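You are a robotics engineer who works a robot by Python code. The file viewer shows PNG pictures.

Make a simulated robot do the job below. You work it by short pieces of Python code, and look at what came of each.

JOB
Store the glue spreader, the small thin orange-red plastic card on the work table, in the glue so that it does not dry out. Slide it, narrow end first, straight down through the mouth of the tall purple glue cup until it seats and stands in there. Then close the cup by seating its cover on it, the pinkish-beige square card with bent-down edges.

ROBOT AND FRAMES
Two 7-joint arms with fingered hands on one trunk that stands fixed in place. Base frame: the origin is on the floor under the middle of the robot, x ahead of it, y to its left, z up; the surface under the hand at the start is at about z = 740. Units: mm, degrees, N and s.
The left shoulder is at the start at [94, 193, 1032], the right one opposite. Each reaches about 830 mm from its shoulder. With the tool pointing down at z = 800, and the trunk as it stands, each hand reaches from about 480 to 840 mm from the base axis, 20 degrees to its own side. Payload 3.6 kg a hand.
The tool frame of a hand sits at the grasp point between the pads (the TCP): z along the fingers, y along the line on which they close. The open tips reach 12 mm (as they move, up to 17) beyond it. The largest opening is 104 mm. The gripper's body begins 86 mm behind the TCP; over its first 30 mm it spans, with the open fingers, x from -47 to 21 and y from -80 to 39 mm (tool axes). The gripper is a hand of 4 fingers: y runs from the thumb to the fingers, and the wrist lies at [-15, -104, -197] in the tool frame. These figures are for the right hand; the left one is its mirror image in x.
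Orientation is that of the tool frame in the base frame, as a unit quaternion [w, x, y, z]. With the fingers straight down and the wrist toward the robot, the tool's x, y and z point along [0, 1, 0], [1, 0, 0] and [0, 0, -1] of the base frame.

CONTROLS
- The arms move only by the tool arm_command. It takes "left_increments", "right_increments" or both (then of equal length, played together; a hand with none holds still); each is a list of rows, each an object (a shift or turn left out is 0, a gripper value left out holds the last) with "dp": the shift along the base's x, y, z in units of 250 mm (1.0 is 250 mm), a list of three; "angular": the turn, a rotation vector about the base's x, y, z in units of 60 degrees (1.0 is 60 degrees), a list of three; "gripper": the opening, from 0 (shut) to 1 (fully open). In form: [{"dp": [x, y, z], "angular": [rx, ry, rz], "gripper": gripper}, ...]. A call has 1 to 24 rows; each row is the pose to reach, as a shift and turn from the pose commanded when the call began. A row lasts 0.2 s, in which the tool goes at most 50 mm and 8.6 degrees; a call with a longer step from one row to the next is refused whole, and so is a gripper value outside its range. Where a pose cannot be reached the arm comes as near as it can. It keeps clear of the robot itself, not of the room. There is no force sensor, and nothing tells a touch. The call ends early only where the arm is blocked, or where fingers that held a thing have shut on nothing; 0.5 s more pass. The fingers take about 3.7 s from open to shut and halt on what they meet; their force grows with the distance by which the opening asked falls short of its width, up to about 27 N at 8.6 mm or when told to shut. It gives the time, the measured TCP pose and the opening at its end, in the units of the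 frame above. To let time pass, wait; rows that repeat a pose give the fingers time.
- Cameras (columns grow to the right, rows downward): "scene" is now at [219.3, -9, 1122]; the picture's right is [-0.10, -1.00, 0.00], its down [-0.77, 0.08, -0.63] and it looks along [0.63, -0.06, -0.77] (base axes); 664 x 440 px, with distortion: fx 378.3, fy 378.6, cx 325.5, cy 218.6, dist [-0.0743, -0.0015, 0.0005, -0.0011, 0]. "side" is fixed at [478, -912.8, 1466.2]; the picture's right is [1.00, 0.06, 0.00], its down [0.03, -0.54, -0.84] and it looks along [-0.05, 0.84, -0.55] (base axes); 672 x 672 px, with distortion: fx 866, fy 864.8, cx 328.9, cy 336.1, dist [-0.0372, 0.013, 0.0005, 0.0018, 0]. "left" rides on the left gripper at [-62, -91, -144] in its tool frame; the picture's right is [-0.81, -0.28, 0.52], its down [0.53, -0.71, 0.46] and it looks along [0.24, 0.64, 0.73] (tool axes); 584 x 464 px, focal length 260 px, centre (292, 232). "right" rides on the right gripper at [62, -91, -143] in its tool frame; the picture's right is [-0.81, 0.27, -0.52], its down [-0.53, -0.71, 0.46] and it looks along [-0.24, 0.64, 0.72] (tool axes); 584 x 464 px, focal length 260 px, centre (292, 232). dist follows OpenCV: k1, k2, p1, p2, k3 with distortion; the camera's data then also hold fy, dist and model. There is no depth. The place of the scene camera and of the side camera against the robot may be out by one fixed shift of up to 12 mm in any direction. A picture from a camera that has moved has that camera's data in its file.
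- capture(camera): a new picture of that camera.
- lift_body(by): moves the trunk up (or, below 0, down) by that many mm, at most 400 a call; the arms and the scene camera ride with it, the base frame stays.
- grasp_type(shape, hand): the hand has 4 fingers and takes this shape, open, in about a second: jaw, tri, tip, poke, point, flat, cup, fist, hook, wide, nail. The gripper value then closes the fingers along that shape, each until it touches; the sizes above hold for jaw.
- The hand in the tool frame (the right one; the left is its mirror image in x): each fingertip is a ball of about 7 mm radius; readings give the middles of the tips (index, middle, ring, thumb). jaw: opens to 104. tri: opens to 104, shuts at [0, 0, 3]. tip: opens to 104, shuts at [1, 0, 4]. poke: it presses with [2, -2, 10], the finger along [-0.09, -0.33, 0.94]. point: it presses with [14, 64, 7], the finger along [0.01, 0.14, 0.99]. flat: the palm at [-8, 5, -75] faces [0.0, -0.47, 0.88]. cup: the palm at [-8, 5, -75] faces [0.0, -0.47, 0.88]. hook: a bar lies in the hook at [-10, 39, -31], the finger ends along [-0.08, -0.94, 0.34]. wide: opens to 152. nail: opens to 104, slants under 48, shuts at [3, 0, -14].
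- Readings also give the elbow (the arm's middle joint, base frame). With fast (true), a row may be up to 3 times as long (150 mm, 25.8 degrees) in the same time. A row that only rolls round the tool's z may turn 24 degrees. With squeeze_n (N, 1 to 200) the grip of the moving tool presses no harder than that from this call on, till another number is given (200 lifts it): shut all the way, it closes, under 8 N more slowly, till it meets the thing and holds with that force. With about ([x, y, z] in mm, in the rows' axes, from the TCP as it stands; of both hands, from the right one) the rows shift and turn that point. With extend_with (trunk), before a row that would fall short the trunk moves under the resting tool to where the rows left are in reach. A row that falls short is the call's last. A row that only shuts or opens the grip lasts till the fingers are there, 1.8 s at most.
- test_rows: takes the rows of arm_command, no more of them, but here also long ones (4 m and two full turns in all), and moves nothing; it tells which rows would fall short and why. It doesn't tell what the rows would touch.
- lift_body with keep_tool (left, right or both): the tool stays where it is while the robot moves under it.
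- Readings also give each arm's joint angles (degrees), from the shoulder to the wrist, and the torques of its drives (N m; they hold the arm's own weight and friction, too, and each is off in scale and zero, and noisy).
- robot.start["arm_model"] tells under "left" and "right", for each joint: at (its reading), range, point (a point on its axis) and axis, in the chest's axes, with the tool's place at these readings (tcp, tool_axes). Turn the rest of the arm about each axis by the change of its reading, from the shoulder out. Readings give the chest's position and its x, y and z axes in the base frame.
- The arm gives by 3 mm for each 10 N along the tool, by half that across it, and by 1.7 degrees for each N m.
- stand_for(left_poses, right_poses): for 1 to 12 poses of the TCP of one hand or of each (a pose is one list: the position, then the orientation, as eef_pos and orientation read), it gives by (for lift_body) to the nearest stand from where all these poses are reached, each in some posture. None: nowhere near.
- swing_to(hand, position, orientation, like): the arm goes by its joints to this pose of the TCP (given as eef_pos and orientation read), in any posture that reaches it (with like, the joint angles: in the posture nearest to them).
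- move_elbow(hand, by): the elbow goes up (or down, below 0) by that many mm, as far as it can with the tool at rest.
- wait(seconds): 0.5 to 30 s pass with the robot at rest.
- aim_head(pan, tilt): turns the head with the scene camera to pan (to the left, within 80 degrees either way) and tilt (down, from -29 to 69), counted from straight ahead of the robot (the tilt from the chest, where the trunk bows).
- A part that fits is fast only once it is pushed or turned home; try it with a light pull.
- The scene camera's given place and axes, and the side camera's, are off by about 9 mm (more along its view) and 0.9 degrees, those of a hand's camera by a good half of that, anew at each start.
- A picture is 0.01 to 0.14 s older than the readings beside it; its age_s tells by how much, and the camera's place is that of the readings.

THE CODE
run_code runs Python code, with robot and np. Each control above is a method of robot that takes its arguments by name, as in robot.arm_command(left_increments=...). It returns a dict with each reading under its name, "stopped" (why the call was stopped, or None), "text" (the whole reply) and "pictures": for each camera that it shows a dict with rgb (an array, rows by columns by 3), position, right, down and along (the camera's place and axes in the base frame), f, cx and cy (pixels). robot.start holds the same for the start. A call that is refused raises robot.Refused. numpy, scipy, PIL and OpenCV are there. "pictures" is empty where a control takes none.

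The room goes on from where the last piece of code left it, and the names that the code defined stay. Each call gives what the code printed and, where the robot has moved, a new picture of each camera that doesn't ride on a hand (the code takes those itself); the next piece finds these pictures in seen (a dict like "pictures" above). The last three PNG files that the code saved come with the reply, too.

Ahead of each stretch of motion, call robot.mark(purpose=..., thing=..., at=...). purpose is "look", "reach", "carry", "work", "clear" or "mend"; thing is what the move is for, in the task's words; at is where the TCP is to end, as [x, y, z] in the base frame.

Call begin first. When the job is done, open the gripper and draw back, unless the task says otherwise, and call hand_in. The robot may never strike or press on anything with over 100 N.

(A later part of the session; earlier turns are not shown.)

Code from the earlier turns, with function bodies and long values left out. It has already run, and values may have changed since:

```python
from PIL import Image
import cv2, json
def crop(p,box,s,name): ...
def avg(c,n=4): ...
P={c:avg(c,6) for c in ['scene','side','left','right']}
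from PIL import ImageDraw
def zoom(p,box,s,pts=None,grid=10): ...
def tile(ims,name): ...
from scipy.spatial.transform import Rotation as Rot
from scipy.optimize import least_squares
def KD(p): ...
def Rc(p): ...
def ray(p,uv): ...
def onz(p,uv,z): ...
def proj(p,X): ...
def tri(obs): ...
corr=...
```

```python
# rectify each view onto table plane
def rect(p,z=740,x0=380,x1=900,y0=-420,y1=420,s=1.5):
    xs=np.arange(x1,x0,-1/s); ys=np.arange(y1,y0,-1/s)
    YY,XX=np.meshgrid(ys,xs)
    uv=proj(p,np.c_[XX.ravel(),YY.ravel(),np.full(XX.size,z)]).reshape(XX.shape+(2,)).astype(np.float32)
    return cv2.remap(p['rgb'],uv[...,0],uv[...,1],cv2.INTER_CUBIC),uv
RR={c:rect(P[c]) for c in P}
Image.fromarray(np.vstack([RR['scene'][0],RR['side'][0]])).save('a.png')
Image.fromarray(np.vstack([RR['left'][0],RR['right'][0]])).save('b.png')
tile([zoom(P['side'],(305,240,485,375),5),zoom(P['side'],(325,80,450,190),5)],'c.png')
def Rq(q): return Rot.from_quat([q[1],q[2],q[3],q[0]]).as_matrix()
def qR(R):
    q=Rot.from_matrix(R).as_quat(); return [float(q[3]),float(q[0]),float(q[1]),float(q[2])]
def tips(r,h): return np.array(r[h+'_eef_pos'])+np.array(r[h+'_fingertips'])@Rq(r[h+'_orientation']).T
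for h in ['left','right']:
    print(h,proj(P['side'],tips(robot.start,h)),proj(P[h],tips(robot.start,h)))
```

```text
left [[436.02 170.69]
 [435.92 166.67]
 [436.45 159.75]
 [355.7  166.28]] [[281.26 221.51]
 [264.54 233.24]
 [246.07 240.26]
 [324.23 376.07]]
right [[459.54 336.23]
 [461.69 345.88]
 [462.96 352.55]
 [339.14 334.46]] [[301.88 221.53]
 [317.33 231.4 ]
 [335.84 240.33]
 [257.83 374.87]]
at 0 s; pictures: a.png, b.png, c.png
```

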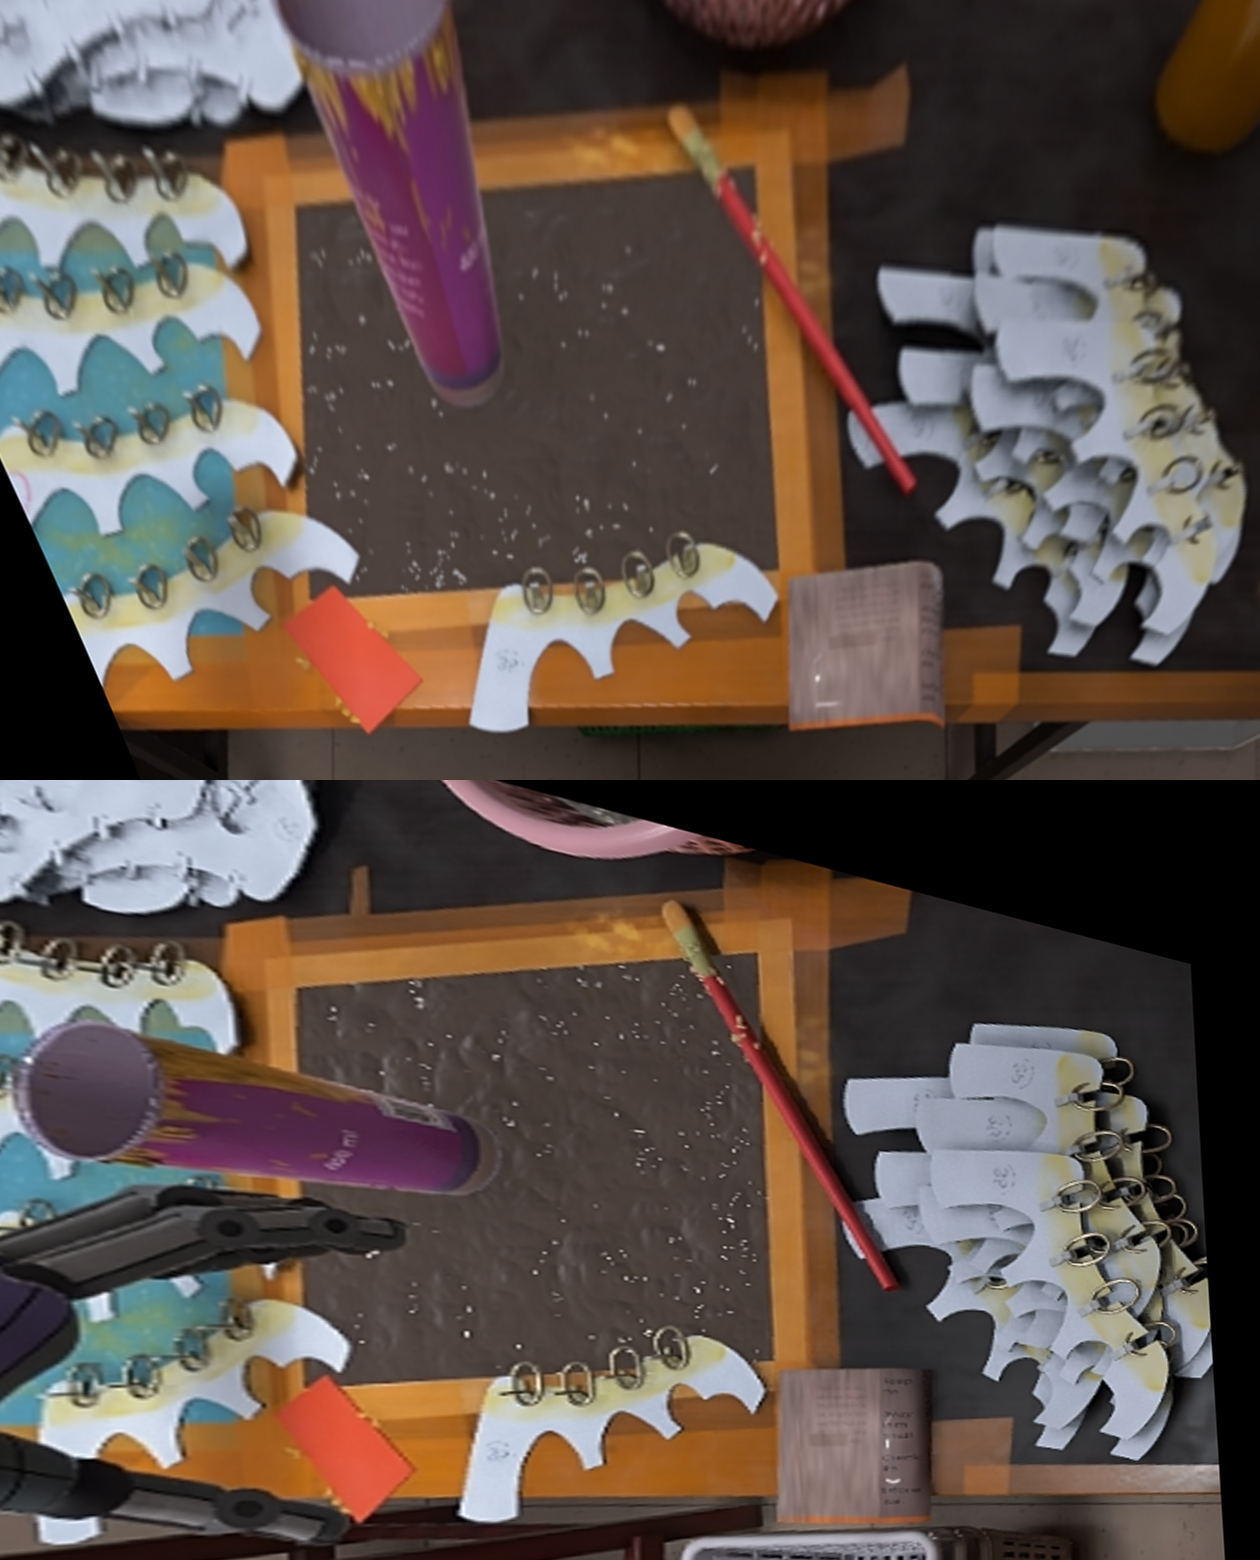

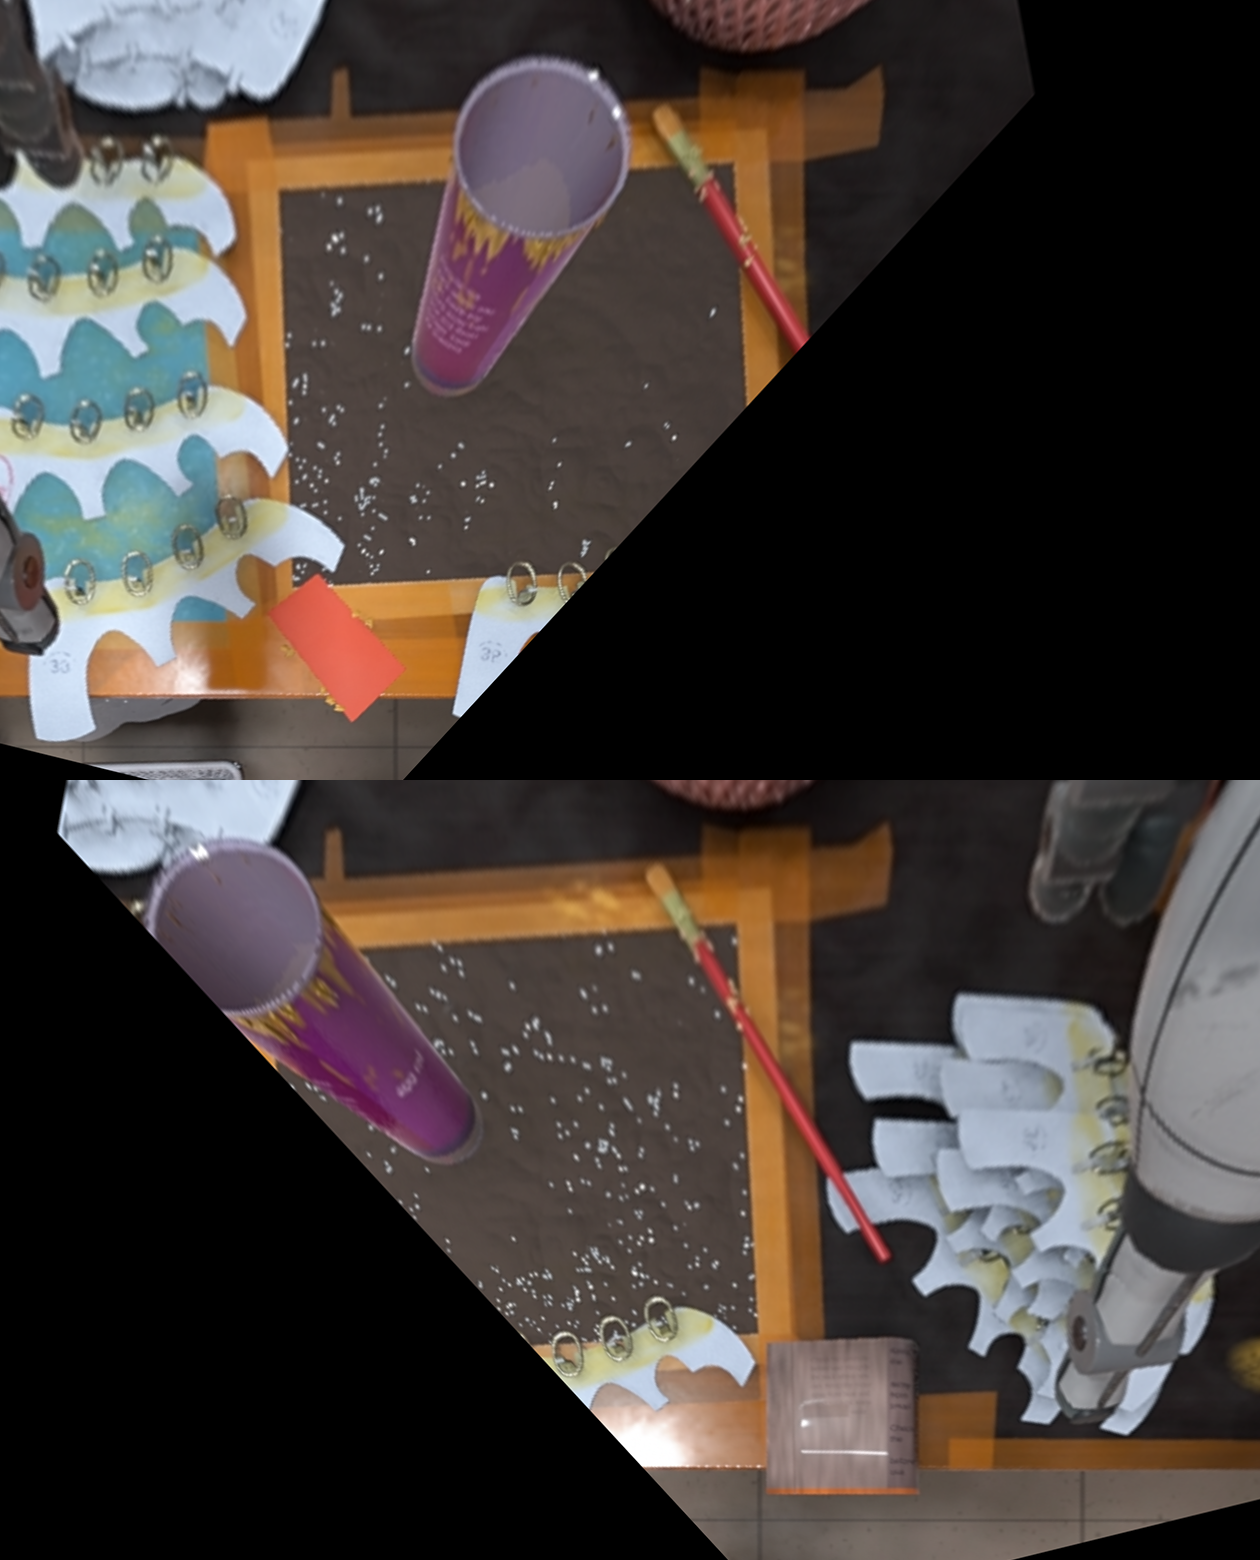

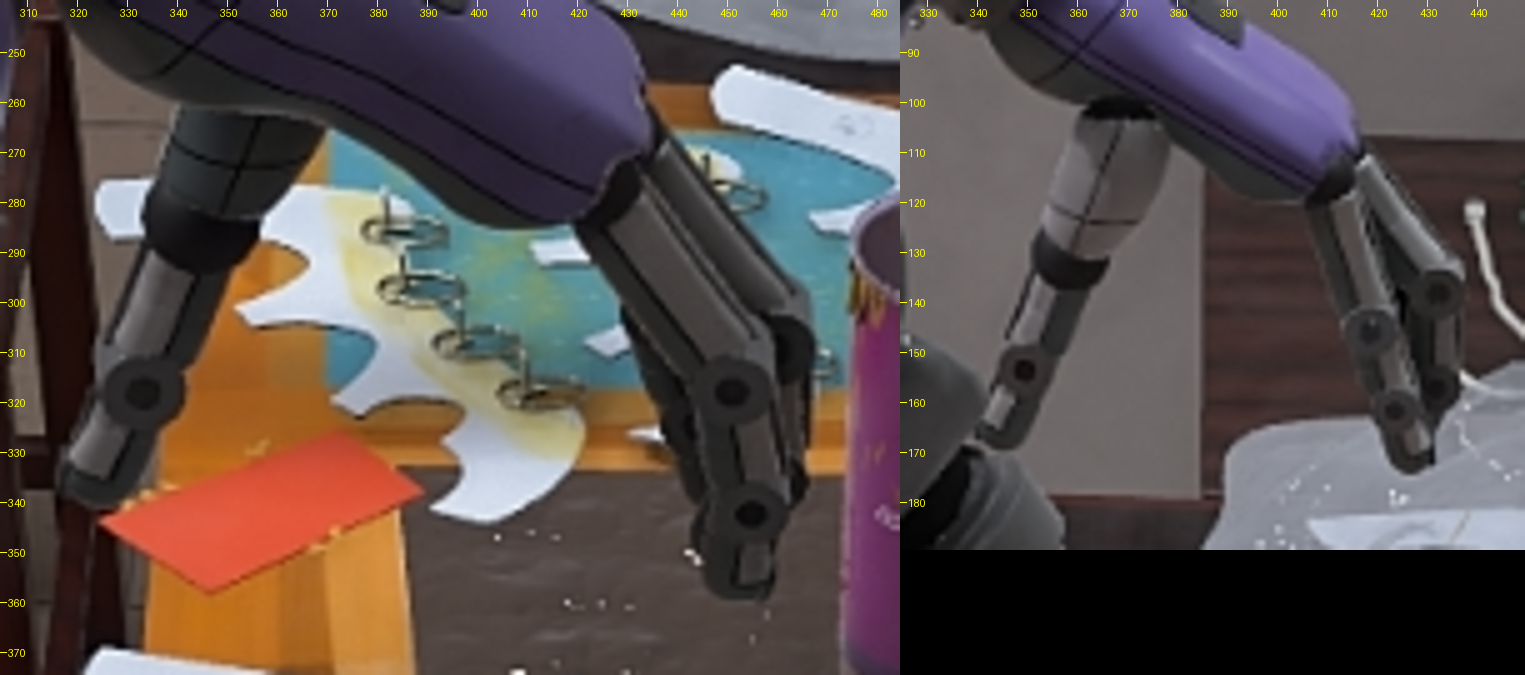

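```python
# features on the table plane, given in rectified scene view (col,row)
feats=[(297,207),(755,166),(222,143),(286,134),(264,178),(720,73),(828,67),(906,65),(908,114),(1020,627),(974,674),(1018,674),(776,600),(772,621),(680,647),(600,678),(611,672),(358,556),(351,583),(263,627),(178,678),(260,330),(253,358),(290,486),(828,134),(792,130),(470,724),(640,625),(722,603),(530,722)]
off={'side':(-3,5),'left':(-16,-10),'right':(-23,-18)}
def gray(a): return cv2.GaussianBlur(a.astype(np.float32),(0,0),1.5)
G={c:gray(RR[c][0]) for c in RR}
obs=[]  # (ptname, viewkey, uv)
for i,(c0,r0) in enumerate(feats):
    w=16; T=G['scene'][r0-w:r0+w+1,c0-w:c0+w+1]
    o=[('scene',RR['scene'][1][r0,c0].astype(float))]
    for c,(dx,dy) in off.items():
        m=14; S=G[c][r0+dy-w-m:r0+dy+w+m+1,c0+dx-w-m:c0+dx+w+m+1]
        res=cv2.matchTemplate(S,T,cv2.TM_CCOEFF_NORMED); _,mx,_,l=cv2.minMaxLoc(res)
        if mx>0.93 and 0<l[0]<2*m and 0<l[1]<2*m:
            o.append((c,RR[c][1][r0+dy-m+l[1],c0+dx-m+l[0]].astype(float)))
    if len(o)>1:
        for c,uv in o: obs.append(('f%d'%i,c,uv))
    print(i,[c for c,_ in o],end='; ')
for k,v in corr.items():
    for c,uv in v.items(): obs.append((k,c,np.array(uv,float)))
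V={c:dict(P[c],cam=c) for c in P}
def fix(p,e):
    R=Rc(p); R2=R@Rot.from_rotvec(np.radians(e[3:])).as_matrix()
    q=dict(p); q['position']=np.array(p['position'])+R@e[:3]; q['right'],q['down'],q['along']=R2.T; return q
known=[('side',(tips(robot.start,'right')[2]+tips(robot.start,'right')[3])/2,None)]
tr=tips(robot.start,'right'); tl=tips(robot.start,'left')
known=[('side',tr[2],(450.3,352.5),1.5),('side',tr[3],(326.3,334.5),1.5),('side',tl[0],(425.7,169.5),1.2),('side',tl[3],(345.4,165),1.2)]
cams=['scene','side','left','right']
flat={'f%d'%i for i in [0,1,2,3,4,5,6,7,8,9,10,11,24,25]}
def BA(obs,known,verbose=True):
    names=sorted({o[0] for o in obs})
    X0=np.array([tri([(V[c],uv) for n,c,uv in obs if n==k])[0] for k in names])
    def res(x):
        E=x[:24].reshape(4,6); zt=x[24]; X=x[25:].reshape(-1,3)
        Q={k:fix(p,E[cams.index(p['cam'])]) for k,p in V.items()}
        r=[]
        for k in Q:
            oo=[o for o in obs if o[1]==k]
            if oo: r.append(((proj(Q[k],X[[names.index(o[0]) for o in oo]])-np.array([o[2] for o in oo]))/0.5).ravel())
        for c,Xk,uv,s in known: r.append((proj(Q[c],Xk)[0]-uv)/s)
        for i in range(4):
            s=(7,.6) if i<2 else (3,.35)
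            r.append(E[i,:3]/s[0]); r.append(E[i,3:]/s[1])
        r.append([(X[i,2]-zt)/1. for i,n in enumerate(names) if n in flat]); r.append([(zt-740)/4])
        return np.concatenate(r)
    s=least_squares(res,np.r_[np.zeros(24),740,X0.ravel()],loss='soft_l1',f_scale=2)
    E=dict(zip(cams,s.x[:24].reshape(4,6))); X=dict(zip(names,s.x[25:].reshape(-1,3)))
    C=np.linalg.inv(s.jac.T@s.jac); sd=np.sqrt(np.diag(C))
    if verbose:
        print('\nrms',np.sqrt(np.mean(s.fun**2)),'zt',s.x[24],sd[24]); 
        for c in cams: print(c,E[c])
        for i,n in enumerate(names):
            if n[0]!='f': print(n,X[n],sd[25+3*i:28+3*i])
    return E,X,s.x[24]
E,X,zt=BA(obs,known)
print({k:round(v[2],1) for k,v in X.items()})
```

```text
0 ['scene', 'side', 'left']; 1 ['scene', 'side', 'left', 'right']; 2 ['scene', 'side', 'left']; 3 ['scene', 'side', 'left']; 4 ['scene', 'side', 'left']; 5 ['scene', 'left', 'right']; 6 ['scene', 'left', 'right']; 7 ['scene', 'left', 'right']; 8 ['scene', 'side', 'right']; 9 ['scene', 'side', 'right']; 10 ['scene', 'side', 'right']; 11 ['scene', 'side', 'right']; 12 ['scene', 'side', 'right']; 13 ['scene', 'side', 'right']; 14 ['scene', 'side']; 15 ['scene', 'side']; 16 ['scene', 'side']; 17 ['scene', 'side', 'left']; 18 ['scene', 'side', 'left']; 19 ['scene', 'side', 'left']; 20 ['scene']; 21 ['scene', 'left']; 22 ['scene', 'left']; 23 ['scene']; 24 ['scene', 'side', 'left', 'right']; 25 ['scene', 'side', 'left', 'right']; 26 ['scene', 'side']; 27 ['scene', 'side']; 28 ['scene', 'side', 'right']; 29 ['scene', 'side']; 
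rms 0.4929081878987152 zt 737.2263984970236 2.0704088219061902
scene [-6.62 -1.37  9.2   0.5  -0.26  0.56]
side [ 3.11  0.94  5.22  0.01  0.64 -0.47]
left [-0.46 -0.63  0.37  0.31  0.09 -0.51]
right [ 2.15  1.93  0.74 -0.35  0.13 -0.21]
cvFL [522.95 -96.85 739.29] [1.23 2.08 2.09]
cvNL [422.08 -96.22 738.82] [1.2  2.06 2.08]
cvNR [ 421.85 -197.9   739.04] [1.31 2.09 2.09]
spA [521.54 205.07 739.64] [1.38 2.6  2.17]
spB [494.59 238.94 739.77] [1.37 2.73 2.22]
spC [421.94 182.21 738.52] [1.27 2.48 2.17]
spD [457.97 146.23 738.45] [1.26 2.38 2.12]
{'cvFL': np.float64(739.3), 'cvNL': np.float64(738.8), 'cvNR': np.float64(739.0), 'f0': np.float64(737.3), 'f1': np.float64(737.1), 'f10': np.float64(737.5), 'f11': np.float64(737.5), 'f12': np.float64(741.0), 'f13': np.float64(740.1), 'f14': np.float64(739.7), 'f15': np.float64(739.5), 'f16': np.float64(739.5), 'f17': np.float64(739.9), 'f18': np.float64(739.5), 'f19': np.float64(739.9), 'f2': np.float64(737.3), 'f21': np.float64(740.1), 'f22': np.float64(739.7), 'f24': np.float64(736.8), 'f25': np.float64(736.9), 'f26': np.float64(739.6), 'f27': np.float64(739.2), 'f28': np.float64(739.4), 'f29': np.float64(739.1), 'f3': np.float64(737.0), 'f4': np.float64(737.4), 'f5': np.float64(737.1), 'f6': np.float64(737.0), 'f7': np.float64(737.0), 'f8': np.float64(738.0), 'f9': np.float64(737.1), 'spA': np.float64(739.6), 'spB': np.float64(739.8), 'spC': np.float64(738.5), 'spD': np.float64(738.4)}
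at 0 s; pictures: none, as the robot has not moved
```

```python
Q={c:fix(P[c],E[c]) for c in P}
def unz(box,s,pts,ox=0): return [((x-ox)/s+box[0]-.5,y/s+box[1]-.5) for x,y in pts]
rim={'scene':unz((155,52),6,[(46,180),(100,108),(180,68),(280,52),(370,66),(420,125),(385,190),(300,234),(180,255),(90,238)]),
'left':unz((375,100),6,[(584,250),(630,160),(720,85),(860,53),(950,75),(997,150),(960,245),(860,320),(730,353),(630,330)],540),
'side':unz((465,268),7,[(70,145),(130,80),(250,57),(380,88),(466,175),(420,245),(310,265),(170,240)]),
'right':unz((0,22),6,[(620,47),(760,72),(900,140),(990,215),(1008,275),(960,342),(850,363),(700,340),(580,285)],525)}
base={'scene':unz((155,52),6,[(290,722),(360,741),(430,726),(478,685)]),
'left':unz((375,100),6,[(790,645),(865,671),(930,655),(975,612)],540),
'side':unz((465,268),7,[(70,780),(130,820),(210,832),(290,805)]),
'right':unz((0,22),6,[(740,765),(800,800),(880,812),(960,790)],525)}
def circ(pts,x0,z=None):
    def r(x):
        zz=x[3] if z is None else z
        return [np.linalg.norm(onz(Q[c],uv,zz)[:2]-x[:2])-x[2] for c in pts for uv in pts[c]]
    s=least_squares(r,x0); return s.x,np.std(s.fun)
print(circ(rim,[670,115,38,870])); print(circ(base,[670,115,28,737],zt)); print(circ(base,[670,115,28,737]))
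print('edge',[onz(Q['scene'],uv,zt) for uv in unz((95,235),7,[(10,518),(200,503),(480,476),(690,457)])],[onz(Q['left'],uv,zt) for uv in unz((410,290),6,[(800,592),(1100,467),(1350,370),(1440,331)],700)],[onz(Q['right'],uv,zt) for uv in unz((55,280),5,[(790,317),(870,350),(1310,535),(1520,632)],780)])
# thickness of table front
for uv in unz((95,235),7,[(10,584),(200,571),(480,548),(690,531)]):
    o,d=ray(Q['scene'],uv); print(o+d*(438.5-o[0])/d[0])
# cover near edge profile
for c,pts in [('scene',unz((365,200),6,[(178,574),(250,562),(330,546),(420,529),(520,511),(600,498),(640,496),(670,504),(697,519)])),('right',unz((55,280),5,[(826,440),(900,467),(1000,506),(1100,547),(1180,580),(1250,608)],780)),('side',unz((295,455),7,[(812,84),(800,150),(788,240),(776,340),(768,420),(764,470),(764,498)],700))]:
    for uv in pts:
        o,d=ray(Q[c],uv); print(c,o+d*(422-o[0])/d[0])
for uv in unz((365,200),6,[(79,150),(160,134),(240,118),(330,102),(420,85),(470,80),(510,90),(535,112)]):
    o,d=ray(Q['scene'],uv); print('far',o+d*(523-o[0])/d[0])
A_,B_,C_,D_=[X['sp'+k] for k in 'ABCD']
print([np.linalg.norm(a-b) for a,b in [(A_,B_),(B_,C_),(C_,D_),(D_,A_)]],(A_+B_)/2,(C_+D_)/2)
```

```text
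(array([666.68, 116.87,  38.98, 880.85]), np.float64(0.9061376952623598))
(array([666.12, 117.13,  24.63, 737.  ]), np.float64(0.6292516323819703))
(array([665.94, 116.69,  25.45, 738.71]), np.float64(0.4690001330331608))
edge [array([439.5 , 238.42, 737.23]), array([439.52, 207.1 , 737.23]), array([440.27, 161.71, 737.23]), array([440.49, 127.89, 737.23])] [array([440.59, 268.39, 737.23]), array([440.94, 207.53, 737.23]), array([440.24, 161.73, 737.23]), array([440.54, 145.64, 737.23])] [array([440.54, -73.19, 737.23]), array([440.57, -91.36, 737.23]), array([ 440.07, -202.36,  737.23]), array([ 438.07, -263.61,  737.23])]
[438.5  248.09 716.87]
[438.5  215.87 716.29]
[438.5  168.61 716.41]
[438.5  133.63 716.16]
scene [422.   -96.51 738.37]
scene [ 422.   -109.95  740.15]
scene [ 422.   -124.69  743.12]
scene [ 422.   -141.33  746.02]
scene [ 422.   -159.9   748.84]
scene [ 422.   -174.96  750.51]
scene [ 422.   -183.04  749.6 ]
scene [ 422.   -190.32  745.18]
scene [ 422.   -198.04  737.98]
right [422.   -98.38 754.12]
right [ 422.   -115.62  772.12]
right [ 422.   -136.92  775.88]
right [ 422.   -159.26  763.25]
right [ 422.   -179.07  750.29]
right [ 422.   -196.98  746.44]
side [422.   -93.27 736.67]
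side [ 422.   -122.05  746.97]
side [ 422.   -149.42  751.35]
side [ 422.   -175.61  753.35]
side [ 422.   -192.57  751.76]
side [ 422.   -200.99  748.83]
side [ 422.   -201.3   742.77]
far [523.   -96.97 739.54]
far [ 523.   -114.22  742.6 ]
far [ 523.   -131.2   745.68]
far [ 523.   -150.39  748.45]
far [ 523.   -169.52  751.55]
far [ 523.   -180.5   751.78]
far [ 523.   -190.51  747.23]
far [ 523.   -198.29  738.87]
[np.float64(43.28520504809628), np.float64(92.18671362823684), np.float64(50.92239966716007), np.float64(86.6203461351223)] [508.06 222.   739.7 ] [439.96 164.22 738.48]
at 0 s; pictures: none, as the robot has not moved
```

```python
AM=robot.start['arm_model']
last=robot.start
def chest(r=None):
    r=r or last
    U,_,Vt=np.linalg.svd(np.array(r['chest axes']).T); return np.array(r['chest position']),U@Vt
def FK(h,q,ch=None,full=False):
    m=AM[h]; cp,cR=ch or chest(); R=np.eye(3); t=np.zeros(3); pts=[];ax=[]
    for i in range(7):
        a=np.array(m['axis'][i]); a=a/np.linalg.norm(a); p=np.array(m['point'][i])
        pts.append(cp+cR@(R@p+t)); ax.append(cR@R@a)
        Ri=cv2.Rodrigues(a*np.radians(q[i]-m['at'][i]))[0]
        t=t+R@(p-Ri@p); R=R@Ri
    T=cp+cR@(R@np.array(m['tcp'])+t); RT=cR@R@np.array(m['tool_axes']).T
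    return (T,RT,np.array(pts),np.array(ax)) if full else (T,RT)
def IK(h,p,R,q0,ch=None,w=0.01,mid=0.0):
    rg=np.array(AM[h]['range']); q0=np.clip(q0,rg[:,0]+1.1,rg[:,1]-1.1); ch=ch or chest()
    def r(q):
        T,RT=FK(h,q,ch); u=(q-rg.mean(1))/(np.diff(rg)[:,0]/2)
        return np.r_[T-p,5*np.degrees(Rot.from_matrix(RT@R.T).as_rotvec()),w*(q-q0),mid*u**4]
    s=least_squares(r,q0,bounds=(rg[:,0]+1,rg[:,1]-1),max_nfev=60); return s.x,np.linalg.norm(s.fun[:6])
def ori(yaw,pitch,roll=0):
    # pitch 0: fingers horizontal along yaw, y up; pitch 90: down
    R0=np.array([[0,1,0],[0,0,1],[1,0,0.]]).T
    return Rot.from_euler('ZYX',[yaw,pitch,roll],degrees=True).as_matrix()@R0
T,RT,pts,ax=FK('right',robot.start['right_joint angles'],full=True); print(T,(pts-T)@RT,ax@RT)
rng=np.random.default_rng(0)
def sols(h,p,R,n=10,ch=None):
    rg=np.array(AM[h]['range']); out=[]
    for i in range(n):
        q0=np.array(last[h+'_joint angles']) if i==0 else rng.uniform(rg[:,0],rg[:,1])
        q,e=IK(h,np.array(p,float),R,q0,ch,w=0.0005,mid=1)
        if e<1 and not any(np.abs(q-o).max()<15 for o in out): out.append(q); print('  ',i,q.round(),'elb',FK(h,q,ch,True)[2][3].round(),'j6',FK(h,q,ch,True)[2][5].round())
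for h,p,o in [('right',[430,165,739],(40,0,0)),('right',[430,165,739],(40,0,180)),('left',[430,165,739],(40,0,0)),('left',[430,180,739],(0,0,0)),('right',[428,-112,741],(0,0,-9)),('right',[622,145,882],(0,0,0)),('right',[615,120,882],(30,0,0)),('right',[666,117,845],(40,90,0)),('right',[666,117,980],(40,90,0))]:
    print(h,p,o); sols(h,p,ori(*o),8)
print(tri([(Q['left'],(463,434)),(Q['side'],(302,527))]))
```

```text
[ 504.86 -208.52 1010.57] [[  83.14 -410.93  -20.71]
 [  15.14 -410.91  -20.74]
 [ -56.25 -351.33   -9.85]
 [-210.84 -194.45   -4.08]
 [-157.44 -148.69  -70.36]
 [ -14.94 -104.38 -197.21]
 [ -14.93  -71.31 -153.37]] [[-1.    0.   -0.  ]
 [-0.   -0.18  0.98]
 [-0.76  0.64  0.12]
 [-0.5  -0.47 -0.73]
 [ 0.73  0.23 -0.65]
 [ 0.62 -0.63  0.47]
 [-0.    0.6   0.8 ]]
right [430, 165, 739] (40, 0, 0)
   1 [ 65.  12. -93.  81.  65.  70. -43.] elb [ 240. -231.  757.] j6 [289.  27. 635.]
   3 [  21.  -18.  -20.   81.  141.  -56. -160.] elb [ 45. -88. 741.] j6 [289.  27. 635.]
   4 [ 39.   5. -56.  81.  21.  50. -19.] elb [ 126. -197.  720.] j6 [289.  27. 635.]
right [430, 165, 739] (40, 0, 180)
left [430, 165, 739] (40, 0, 0)
   0 [  26.   11.  -41.   93. -126.  -91.  105.] elb [ 63. 232. 722.] j6 [269.  50. 635.]
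   1 [ 28.  13. -44.  93.  56.  93. -77.] elb [ 71. 242. 723.] j6 [269.  50. 635.]
left [430, 180, 739] (0, 0, 0)
   0 [  25.   41.  -47.  103. -123.  -78.  135.] elb [ 64. 379. 782.] j6 [233. 195. 635.]
   1 [  10.  -19.   18.  103.  151.  -59. -156.] elb [-14. 100. 752.] j6 [233. 195. 635.]
   3 [  7.   5.  -4. 103.   8.  54.  -6.] elb [-33. 218. 746.] j6 [233. 195. 635.]
   6 [ 11.  24. -22. 103.  36.  62. -29.] elb [ -3. 310. 758.] j6 [233. 195. 635.]
right [428, -112, 741] (0, 0, -9)
   2 [  37.   39.  -65.  104. -119.  -79.  116.] elb [ 110. -370.  773.] j6 [ 231. -143.  640.]
   5 [   7.  -20.    9.  104.  148.  -59. -169.] elb [-26. -89. 762.] j6 [ 231. -143.  640.]
   7 [ 42.  41. -72. 104.  64.  83. -66.] elb [ 129. -376.  779.] j6 [ 231. -143.  640.]
right [622, 145, 882] (0, 0, 0)
   2 [ 79.  -6. -75.  69.  90.  75. -76.] elb [ 306. -132.  809.] j6 [425. 130. 778.]
right [615, 120, 882] (30, 0, 0)
   3 [ 82.  15. -78.  85.  85.  54. -48.] elb [ 321. -246.  822.] j6 [452.   8. 778.]
   5 [ 54.  -5. -33.  85.  15.  25. -10.] elb [ 213. -152.  745.] j6 [452.   8. 778.]
right [666, 117, 845] (40, 90, 0)
   0 [ 129.    3.  -93.   58.  -98.   54. -161.] elb [ 407. -181. 1044.] j6 [ 596.   38. 1042.]
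   5 [117.   1. -69.  58.  62. -66.  14.] elb [ 404. -172.  991.] j6 [ 596.   38. 1042.]
right [666, 117, 980] (40, 90, 0)
   0 [ 138.   -1.  -80.   48.  -94.   69. -169.] elb [ 398. -159. 1102.] j6 [ 596.   38. 1177.]
   7 [ 163.  -12. -146.   48.  -15.   44.  171.] elb [ 350. -113. 1194.] j6 [ 596.   38. 1177.]
(array([370.08, 298.04, 231.  ]), [np.float64(7.1), np.float64(7.1)])
at 0 s; pictures: none, as the robot has not moved
```

```python
from scipy.spatial.transform import Slerp
q0=np.array(last['right_joint angles'])
pre=np.array([395,137,745.]); Rpre=ori(40,0)
q1,e=IK('right',pre,Rpre,np.array([60,15,-80,90,55,65,-40.])); print(q1,e)
path=[]
for s in np.linspace(0,1,13):
    T,RT,pts,ax=FK('right',q0+(q1-q0)*s,full=True); path.append((T,RT))
    print(round(s,2),T.round(),RT[:,2],'wr',pts[5].round(),'el',pts[3].round())
cmd={h:[np.array(last[h+'_eef_pos']),Rq(last[h+'_orientation'])] for h in ['left','right']}
def rows(h,poses):
    p0,R0=cmd[h]; out=[]
    for ps in poses:
        r=dict(dp=[float(v) for v in (np.array(ps[0])-p0)/250],angular=[float(v) for v in np.degrees(Rot.from_matrix(ps[1]@R0.T).as_rotvec())/60])
        if len(ps)>2 and ps[2] is not None: r['gripper']=float(np.clip(ps[2]/104,0,1))
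        out.append(r)
    return out
print(robot.test_rows(right_increments=rows('right',path[1:]))['text'])
sl=Slerp([0,1],Rot.from_matrix([cmd['right'][1],Rpre]))
st=[(cmd['right'][0]+(pre-cmd['right'][0])*s,sl(s).as_matrix()) for s in np.linspace(0,1,15)[1:]]
print(robot.test_rows(right_increments=rows('right',st))['text'])
q=q0
for p,R in st:
    q,e=IK('right',p,R,q,mid=1,w=0.03); print(q.round(),round(e,1),FK('right',q,full=True)[2][[3,5]].round().ravel())
print(robot.stand_for(right_poses=[list(pre)+qR(Rpre),[430,165,739]+qR(Rpre),[666,117,990]+qR(ori(40,90)),[666,117,850]+qR(ori(40,90)),[400,-112,741]+qR(ori(0,0,-9)),[620,130,885]+qR(ori(15,4))])['text'])
```

```text
[ 54.21  18.54 -84.37  90.58  54.31  63.66 -42.38] 0.00019245815644107673
0.0 [ 505. -209. 1011.] [-0.  0. -1.] wr [ 401. -223. 1208.] el [ 310. -419. 1015.]
0.08 [ 471. -153.  951.] [-0.31  0.15 -0.94] wr [ 434. -207. 1165.] el [ 318. -408.  991.]
0.17 [ 422. -104.  913.] [-0.61  0.25 -0.75] wr [ 459. -190. 1116.] el [ 323. -397.  966.]
0.25 [370. -63. 899.] [-0.83  0.32 -0.45] wr [ 477. -172. 1064.] el [ 325. -385.  941.]
0.33 [328. -32. 906.] [-0.93  0.35 -0.07] wr [ 485. -152. 1008.] el [ 323. -373.  914.]
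0.42 [302.  -7. 925.] [-0.88  0.36  0.32] wr [ 485. -133.  952.] el [ 317. -360.  888.]
0.5 [297.  12. 947.] [-0.67  0.36  0.65] wr [ 475. -113.  896.] el [ 308. -347.  862.]
0.58 [312.  29. 960.] [-0.35  0.36  0.86] wr [457. -93. 841.] el [ 296. -334.  837.]
0.67 [340.  46. 956.] [0.02 0.38 0.93] wr [430. -73. 790.] el [ 280. -320.  814.]
0.75 [372.  65. 931.] [0.37 0.42 0.83] wr [395. -54. 744.] el [ 262. -307.  792.]
0.83 [397.  87. 884.] [0.63 0.48 0.61] wr [353. -36. 703.] el [ 240. -293.  773.]
0.92 [407. 111. 820.] [0.77 0.56 0.31] wr [306. -18. 668.] el [ 217. -279.  756.]
1.0 [395. 137. 745.] [0.77 0.64 0.  ] wr [254.  -1. 641.] el [ 191. -265.  742.]
right hand would fall short: row 9, 10, 11, 12 (row 9: the arm would meet the robot's body; short by 21.0 mm and 160.0 degrees; another posture of the arm reaches the last pose; with extend_with the robot looks for a place from which the rows are in reach)
right fingertips at the last pose, as now bent (base frame): [[394.0, 143.0, 803.0], [406.0, 131.0, 804.0], [414.0, 115.0, 804.0], [397.0, 138.0, 686.0]]
right hand would fall short: row 4, 5, 6, 7, 8, 9, 10, 11, 12, 13, 14 (row 4: joint 4 at its end (1 is at the shoulder); short by 33.0 mm and 7.0 degrees; another posture of the arm reaches the last pose; with extend_with the robot looks for a place from which the rows are in reach)
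right fingertips at the last pose, as now bent (base frame): [[394.0, 143.0, 803.0], [406.0, 131.0, 804.0], [414.0, 115.0, 804.0], [397.0, 138.0, 686.0]]
[ 114.   54.  -43.  128. -113.  103. -122.] 0.0 [ 293. -434. 1012.  372. -210. 1177.]
[ 112.   57.  -46.  137. -119.   95. -116.] 0.0 [ 281. -443. 1004.  347. -197. 1142.]
[ 109.   58.  -51.  143. -128.   89. -110.] 4.6 [ 275. -446.  995.  329. -185. 1108.]
[ 113.   58.  -63.  143. -136.   81. -106.] 29.1 [ 279. -444. 1001.  335. -171. 1080.]
[ 117.   57.  -78.  143. -151.   72.  -97.] 48.3 [ 287. -439. 1007.  338. -156. 1040.]
[  57.   26.  -23.  143. -163.   76. -146.] 59.3 [ 221. -318.  774.  334. -158.  987.]
[  34.   11.  -14.  143. -163.   54. -171.] 55.8 [ 110. -244.  723.  309. -158.  915.]
[  26.   15.  -17.  143. -163.   37. -171.] 48.4 [  66. -268.  729.  286. -156.  881.]
[  22.   19.  -20.  142. -163.   26. -171.] 52.9 [  45. -285.  736.  272. -152.  858.]
[  22.   22.  -26.  134. -163.   10. -171.] 63.9 [  47. -300.  741.  277. -141.  815.]
[  25.   24.  -32.  125. -163.   -6. -171.] 75.0 [  61. -306.  741.  286. -126.  771.]
[  30.   24.  -39.  114. -163.  -21. -171.] 85.5 [  83. -302.  738.  296. -107.  726.]
[  35.   21.  -47.  101. -163.  -35. -171.] 95.0 [ 110. -287.  733.  307.  -82.  679.]
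[  42.   16.  -54.   85. -163.  -52. -171.] 102.8 [ 140. -257.  728.  320.  -51.  631.]
by: None
at 0 s; pictures: scene, side
```

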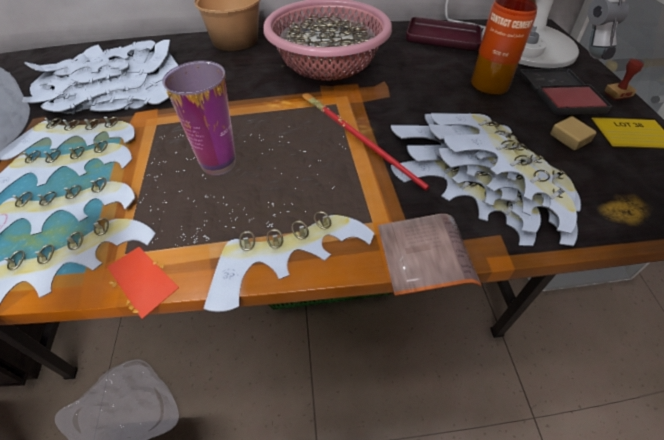

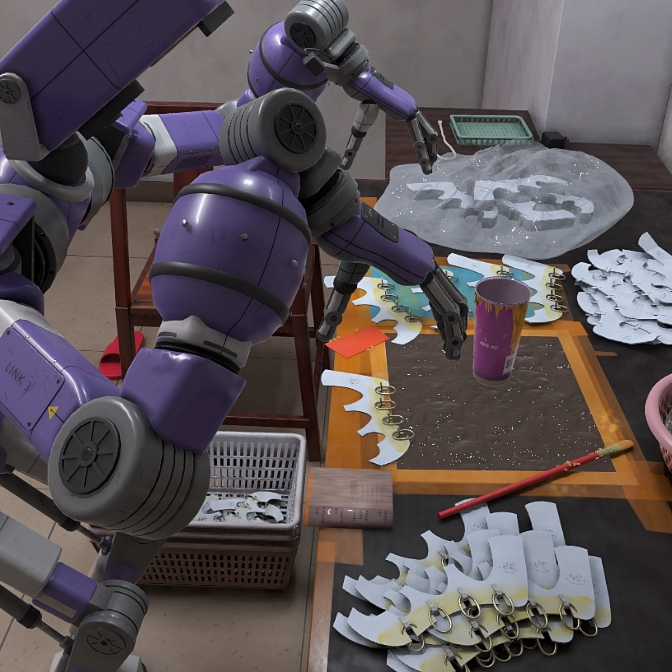

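```python
def sf(h,lst):
    return robot.stand_for(**{h+'_poses':[[float(v) for v in p]+qR(ori(*o)) for p,o in lst]})['text']
for h,p,o in [('right',pre,(40,0)),('right',[430,165,739],(40,0)),('right',[666,117,990],(40,90)),('right',[666,117,850],(40,90)),('right',[400,-112,741],(0,0,-9)),('right',[620,130,885],(15,4)),('right',[620,130,885],(30,4)),('right',[620,140,885],(0,4)),
 ('left',pre,(40,0)),('left',[430,165,739],(40,0)),('left',[430,165,739],(20,0)),('left',[400,180,739],(0,0)),('left',[666,117,990],(0,90)),('left',[666,117,850],(0,90)),('left',[620,130,885],(0,4)),('left',[400,-112,741],(0,0,-9)),('left',[400,-100,741],(-30,0,-9))]:
    print(h,p,o,sf(h,[(p,o)]))
```

```text
right [395. 137. 745.] (40, 0) by: 0.0
right [430, 165, 739] (40, 0) by: -100.0
right [666, 117, 990] (40, 90) by: 100.0
right [666, 117, 850] (40, 90) by: -100.0
right [400, -112, 741] (0, 0, -9) by: 0.0
right [620, 130, 885] (15, 4) by: 0.0
right [620, 130, 885] (30, 4) by: 0.0
right [620, 140, 885] (0, 4) by: -100.0
left [395. 137. 745.] (40, 0) by: 0.0
left [430, 165, 739] (40, 0) by: 0.0
left [430, 165, 739] (20, 0) by: 0.0
left [400, 180, 739] (0, 0) by: 0.0
left [666, 117, 990] (0, 90) by: 0.0
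left [666, 117, 850] (0, 90) by: 0.0
left [620, 130, 885] (0, 4) by: 0.0
left [400, -112, 741] (0, 0, -9) by: -100.0
left [400, -100, 741] (-30, 0, -9) by: 0.0
at 0 s; pictures: scene, side
```

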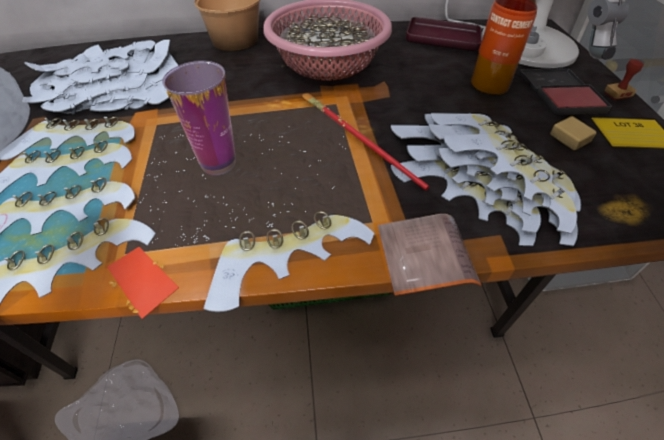

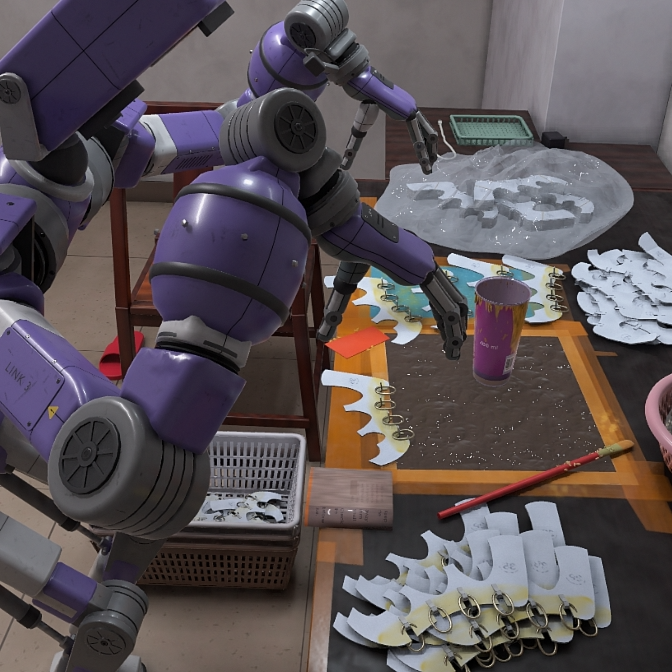

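```python
from scipy.interpolate import PchipInterpolator as PC
def spline(keys,n,t=None):
    K=np.array(keys,float); t=np.linspace(0,1,len(K)) if t is None else np.array(t,float)
    S=PC(t,K)(np.linspace(t[0],t[-1],n+1)[1:])
    return [(s[:3],ori(*s[3:6]),s[6] if len(s)>6 else None) for s in S]
def steps(h,poses):
    ps=[cmd[h]]+list(poses)
    return max(np.linalg.norm(np.array(a[0])-b[0]) for a,b in zip(ps,ps[1:])),max(np.degrees(Rot.from_matrix(a[1]@b[1].T).magnitude()) for a,b in zip(ps,ps[1:]))
def sim(h,poses,ev=1):
    q=np.array(last[h+'_joint angles'])
    for i,ps in enumerate(poses):
        q,e=IK(h,ps[0],ps[1],q,mid=.5,w=0.03)
        if i%ev==ev-1: print(i+1,np.round(ps[0]),q.round(),round(e,1),FK(h,q,full=True)[2][[3,5]].round().ravel())
def test(h,poses):
    print(steps(h,poses),robot.test_rows(**{h+'_increments':rows(h,poses)})['text'])
for mid_yaw in [-20,0,20]:
    ps=spline([[503.9,287.9,985.6,0,90,0,104],[510,240,865,mid_yaw,45,0,75],[440,180,800,15+mid_yaw*.5,12,0,55],[408,155,740,40,0,0,45]],18,[0,.42,.74,1])
    print(mid_yaw); test('left',ps); sim('left',ps,2)
```

```text
-20
(np.float64(22.590223211417545), np.float64(8.807308868690447)) every row is in reach
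left fingertips at the last pose, as now bent (base frame): [[415.0, 153.0, 797.0], [405.0, 166.0, 798.0], [391.0, 177.0, 799.0], [411.0, 157.0, 680.0]]
2 [508. 278. 950.] [ 74.  63.  -6. 128.  65. -89.  29.] 0.0 [ 206.  468.  933.  369.  320. 1121.]
4 [509. 266. 917.] [ 48.  56.  12. 134.  58. -73.  19.] 0.0 [ 158.  453.  871.  345.  331. 1054.]
6 [510. 252. 886.] [ 33.  44.  18. 137.  53. -57.   7.] 0.0 [109. 416. 813. 326. 333. 985.]
8 [509. 236. 859.] [ 22.  34.  17. 136.  50. -38.  -5.] 0.0 [ 60. 375. 780. 311. 323. 915.]
10 [488. 215. 836.] [ 12.  22.  11. 137.  43. -15. -15.] 0.0 [ -0. 314. 759. 275. 282. 843.]
12 [456. 192. 815.] [  3.  11.  -0. 133.  33.  11. -25.] 0.0 [-50. 250. 759. 237. 217. 776.]
14 [434. 175. 792.] [  1.   2.  -8. 123.  25.  33. -32.] 0.0 [-62. 197. 760. 222. 157. 722.]
16 [419. 163. 766.] [  4.  -8. -12. 110.  20.  53. -40.] 0.0 [-48. 144. 756. 226.  97. 675.]
18 [408. 155. 740.] [ 10. -16. -12.  94.  20.  73. -50.] 0.0 [-11. 100. 751. 247.  40. 636.]
0
(np.float64(22.590223211417545), np.float64(6.92443564558106)) left hand would fall short: row 6, 7, 8, 9, 10, 11, 12, 13, 14, 15, 16, 17, 18 (row 6: joint 4 at its end (1 is at the shoulder); short by 15.0 mm and 6.0 degrees; another posture of the arm reaches the last pose; with extend_with the robot looks for a place from which the rows are in reach)
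left fingertips at the last pose, as now bent (base frame): [[415.0, 153.0, 797.0], [405.0, 166.0, 798.0], [391.0, 177.0, 799.0], [411.0, 157.0, 680.0]]
2 [508. 278. 950.] [ 79.  63. -13. 131.  57. -94.  42.] 0.0 [ 215.  467.  944.  364.  293. 1121.]
4 [509. 266. 917.] [ 56.  65.  -4. 141.  40. -79.  47.] 0.0 [ 168.  474.  915.  334.  281. 1054.]
6 [510. 252. 886.] [ 39.  58.  -1. 143.  18. -64.  49.] 13.0 [130. 456. 867. 322. 274. 984.]
8 [509. 236. 859.] [ 25.  48.  -4. 143. -12. -49.  55.] 8.5 [ 82. 423. 820. 299. 254. 910.]
10 [488. 215. 836.] [ 13.  26.  -7. 141. -45. -32.  60.] 0.0 [ 10. 327. 762. 265. 215. 843.]
12 [456. 192. 815.] [  4. -22.   6. 133. -49.  16.  36.] 0.1 [-38.  78. 771. 237. 167. 776.]
14 [434. 175. 792.] [  0. -22.   1. 122.  -8.  34. -10.] 0.0 [-52.  76. 780. 228. 125. 722.]
16 [419. 163. 766.] [  3. -22.  -3. 109.   4.  53. -29.] 0.0 [-40.  74. 774. 232.  82. 675.]
18 [408. 155. 740.] [  9. -22.  -6.  94.  12.  71. -44.] 0.0 [-11.  72. 762. 247.  40. 636.]
20
(np.float64(22.590223211417545), np.float64(7.0710579894724495)) left hand would fall short: row 5, 6, 7, 8, 9, 10, 11, 12, 13, 14, 15, 16, 17, 18 (row 5: joint 4 at its end (1 is at the shoulder); short by 11.0 mm and 4.0 degrees; another posture of the arm reaches the last pose; with extend_with the robot looks for a place from which the rows are in reach)
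left fingertips at the last pose, as now bent (base frame): [[415.0, 153.0, 797.0], [405.0, 166.0, 798.0], [391.0, 177.0, 799.0], [411.0, 157.0, 680.0]]
2 [508. 278. 950.] [ 84.  62. -18. 133.  53. -99.  49.] 0.0 [ 227.  463.  947.  363.  276. 1121.]
4 [509. 266. 917.] [ 72.  63. -23. 143.  30. -94.  62.] 0.0 [ 204.  466.  925.  335.  242. 1054.]
6 [510. 252. 886.] [ 66.  57. -35. 143.   0. -93.  67.] 20.5 [207. 445. 885. 336. 206. 984.]
8 [509. 236. 859.] [ 59.  54. -48. 143. -31. -92.  75.] 7.8 [190. 430. 852. 308. 172. 910.]
10 [488. 215. 836.] [ 51.  49. -58. 139. -60. -92.  80.] 0.0 [167. 411. 820. 276. 144. 843.]
12 [456. 192. 815.] [ 46.  44. -66. 130. -84. -94.  86.] 0.0 [146. 388. 792. 249. 118. 776.]
14 [434. 175. 792.] [ 42.  38. -68. 119. -98. -98.  91.] 0.0 [133. 361. 770. 237.  95. 722.]
16 [419. 163. 766.] [  40.   30.  -67.  107. -107. -103.   93.] 0.0 [124. 323. 749. 239.  68. 675.]
18 [408. 155. 740.] [  38.   21.  -64.   94. -114. -108.   94.] 0.0 [116. 279. 731. 247.  40. 636.]
at 0 s; pictures: scene, side
```

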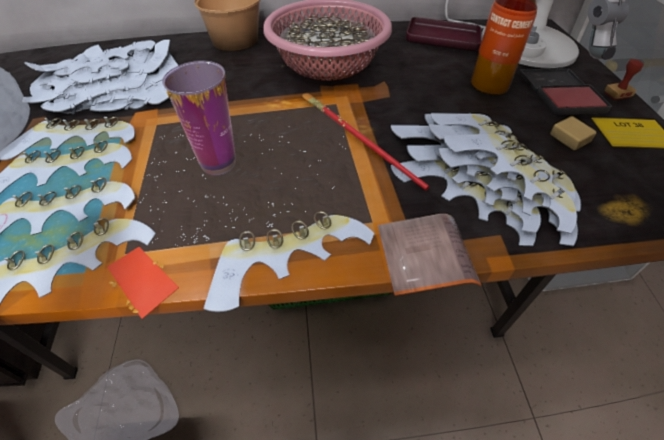

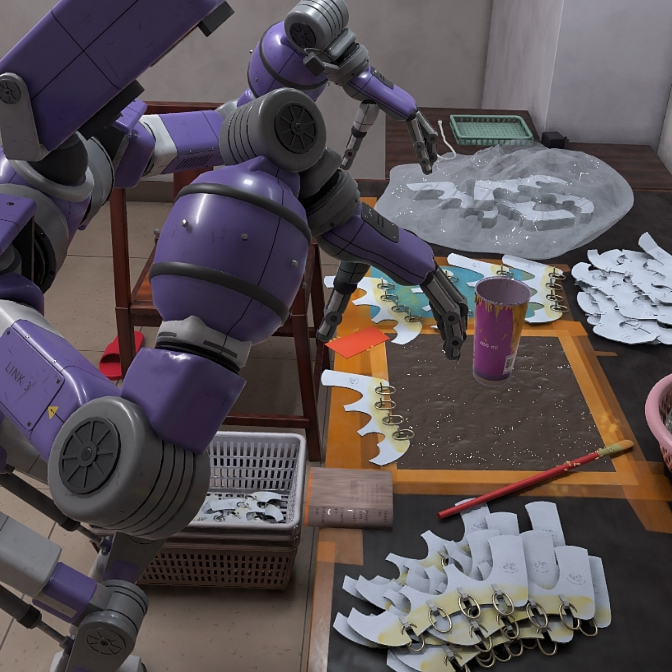

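```python
robot.mark(purpose='reach',thing='glue spreader',at=[410,165,742])
last=robot.grasp_type(shape='tri',hand='left'); print(last['text'])
s_=avg('side'); l_=avg('left')
tile([zoom(s_,(325,60,460,195),6),zoom(l_,(150,150,380,420),3,grid=20)],'a.png')
```

```text
time: 0.9
left_eef_pos: [503.8, 288.0, 985.6]
left_orientation: [0.0, 0.708, 0.707, 0.0]
left_finger_gap: 102.0
left_shape: tri
left_fingertips: [[-8.2, 57.7, 2.9], [8.2, 59.3, 3.8], [25.6, -7.0, -50.5], [-0.2, -59.0, 1.9]]
left_joint angles: [97.3, 55.6, -19.5, 118.1, 65.2, -111.1, 36.5]
left_joint torques: [11.59, 4.64, 5.17, -0.38, -0.41, 0.61, -0.01]
left_elbow: [270.0, 444.7, 967.0]
right_eef_pos: [504.1, -207.2, 1011.4]
right_orientation: [0.0, 0.707, 0.707, 0.0]
right_finger_gap: 103.8
right_shape: jaw
right_fingertips: [[6.1, 58.2, 3.7], [-10.2, 59.2, 4.1], [-27.4, 58.9, 0.2], [0.2, -58.6, 2.4]]
right_joint angles: [115.8, 49.7, -39.1, 119.1, -111.1, 112.4, -128.1]
right_joint torques: [18.17, 2.87, 5.53, -0.26, -0.42, -0.45, 0.31]
right_elbow: [307.6, -418.9, 1013.9]
trunk travel left (down, up): [-260.0, 276.0]
chest position: [77.9, -0.5, 1043.5]
chest axes: [[0.8064, 0.0, -0.5914], [0.0, 1.0, 0.0], [0.5914, 0.0, 0.8064]]
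head pan, tilt: [-5.6, 50.6]
at 1 s; pictures: scene, side, a.png
```

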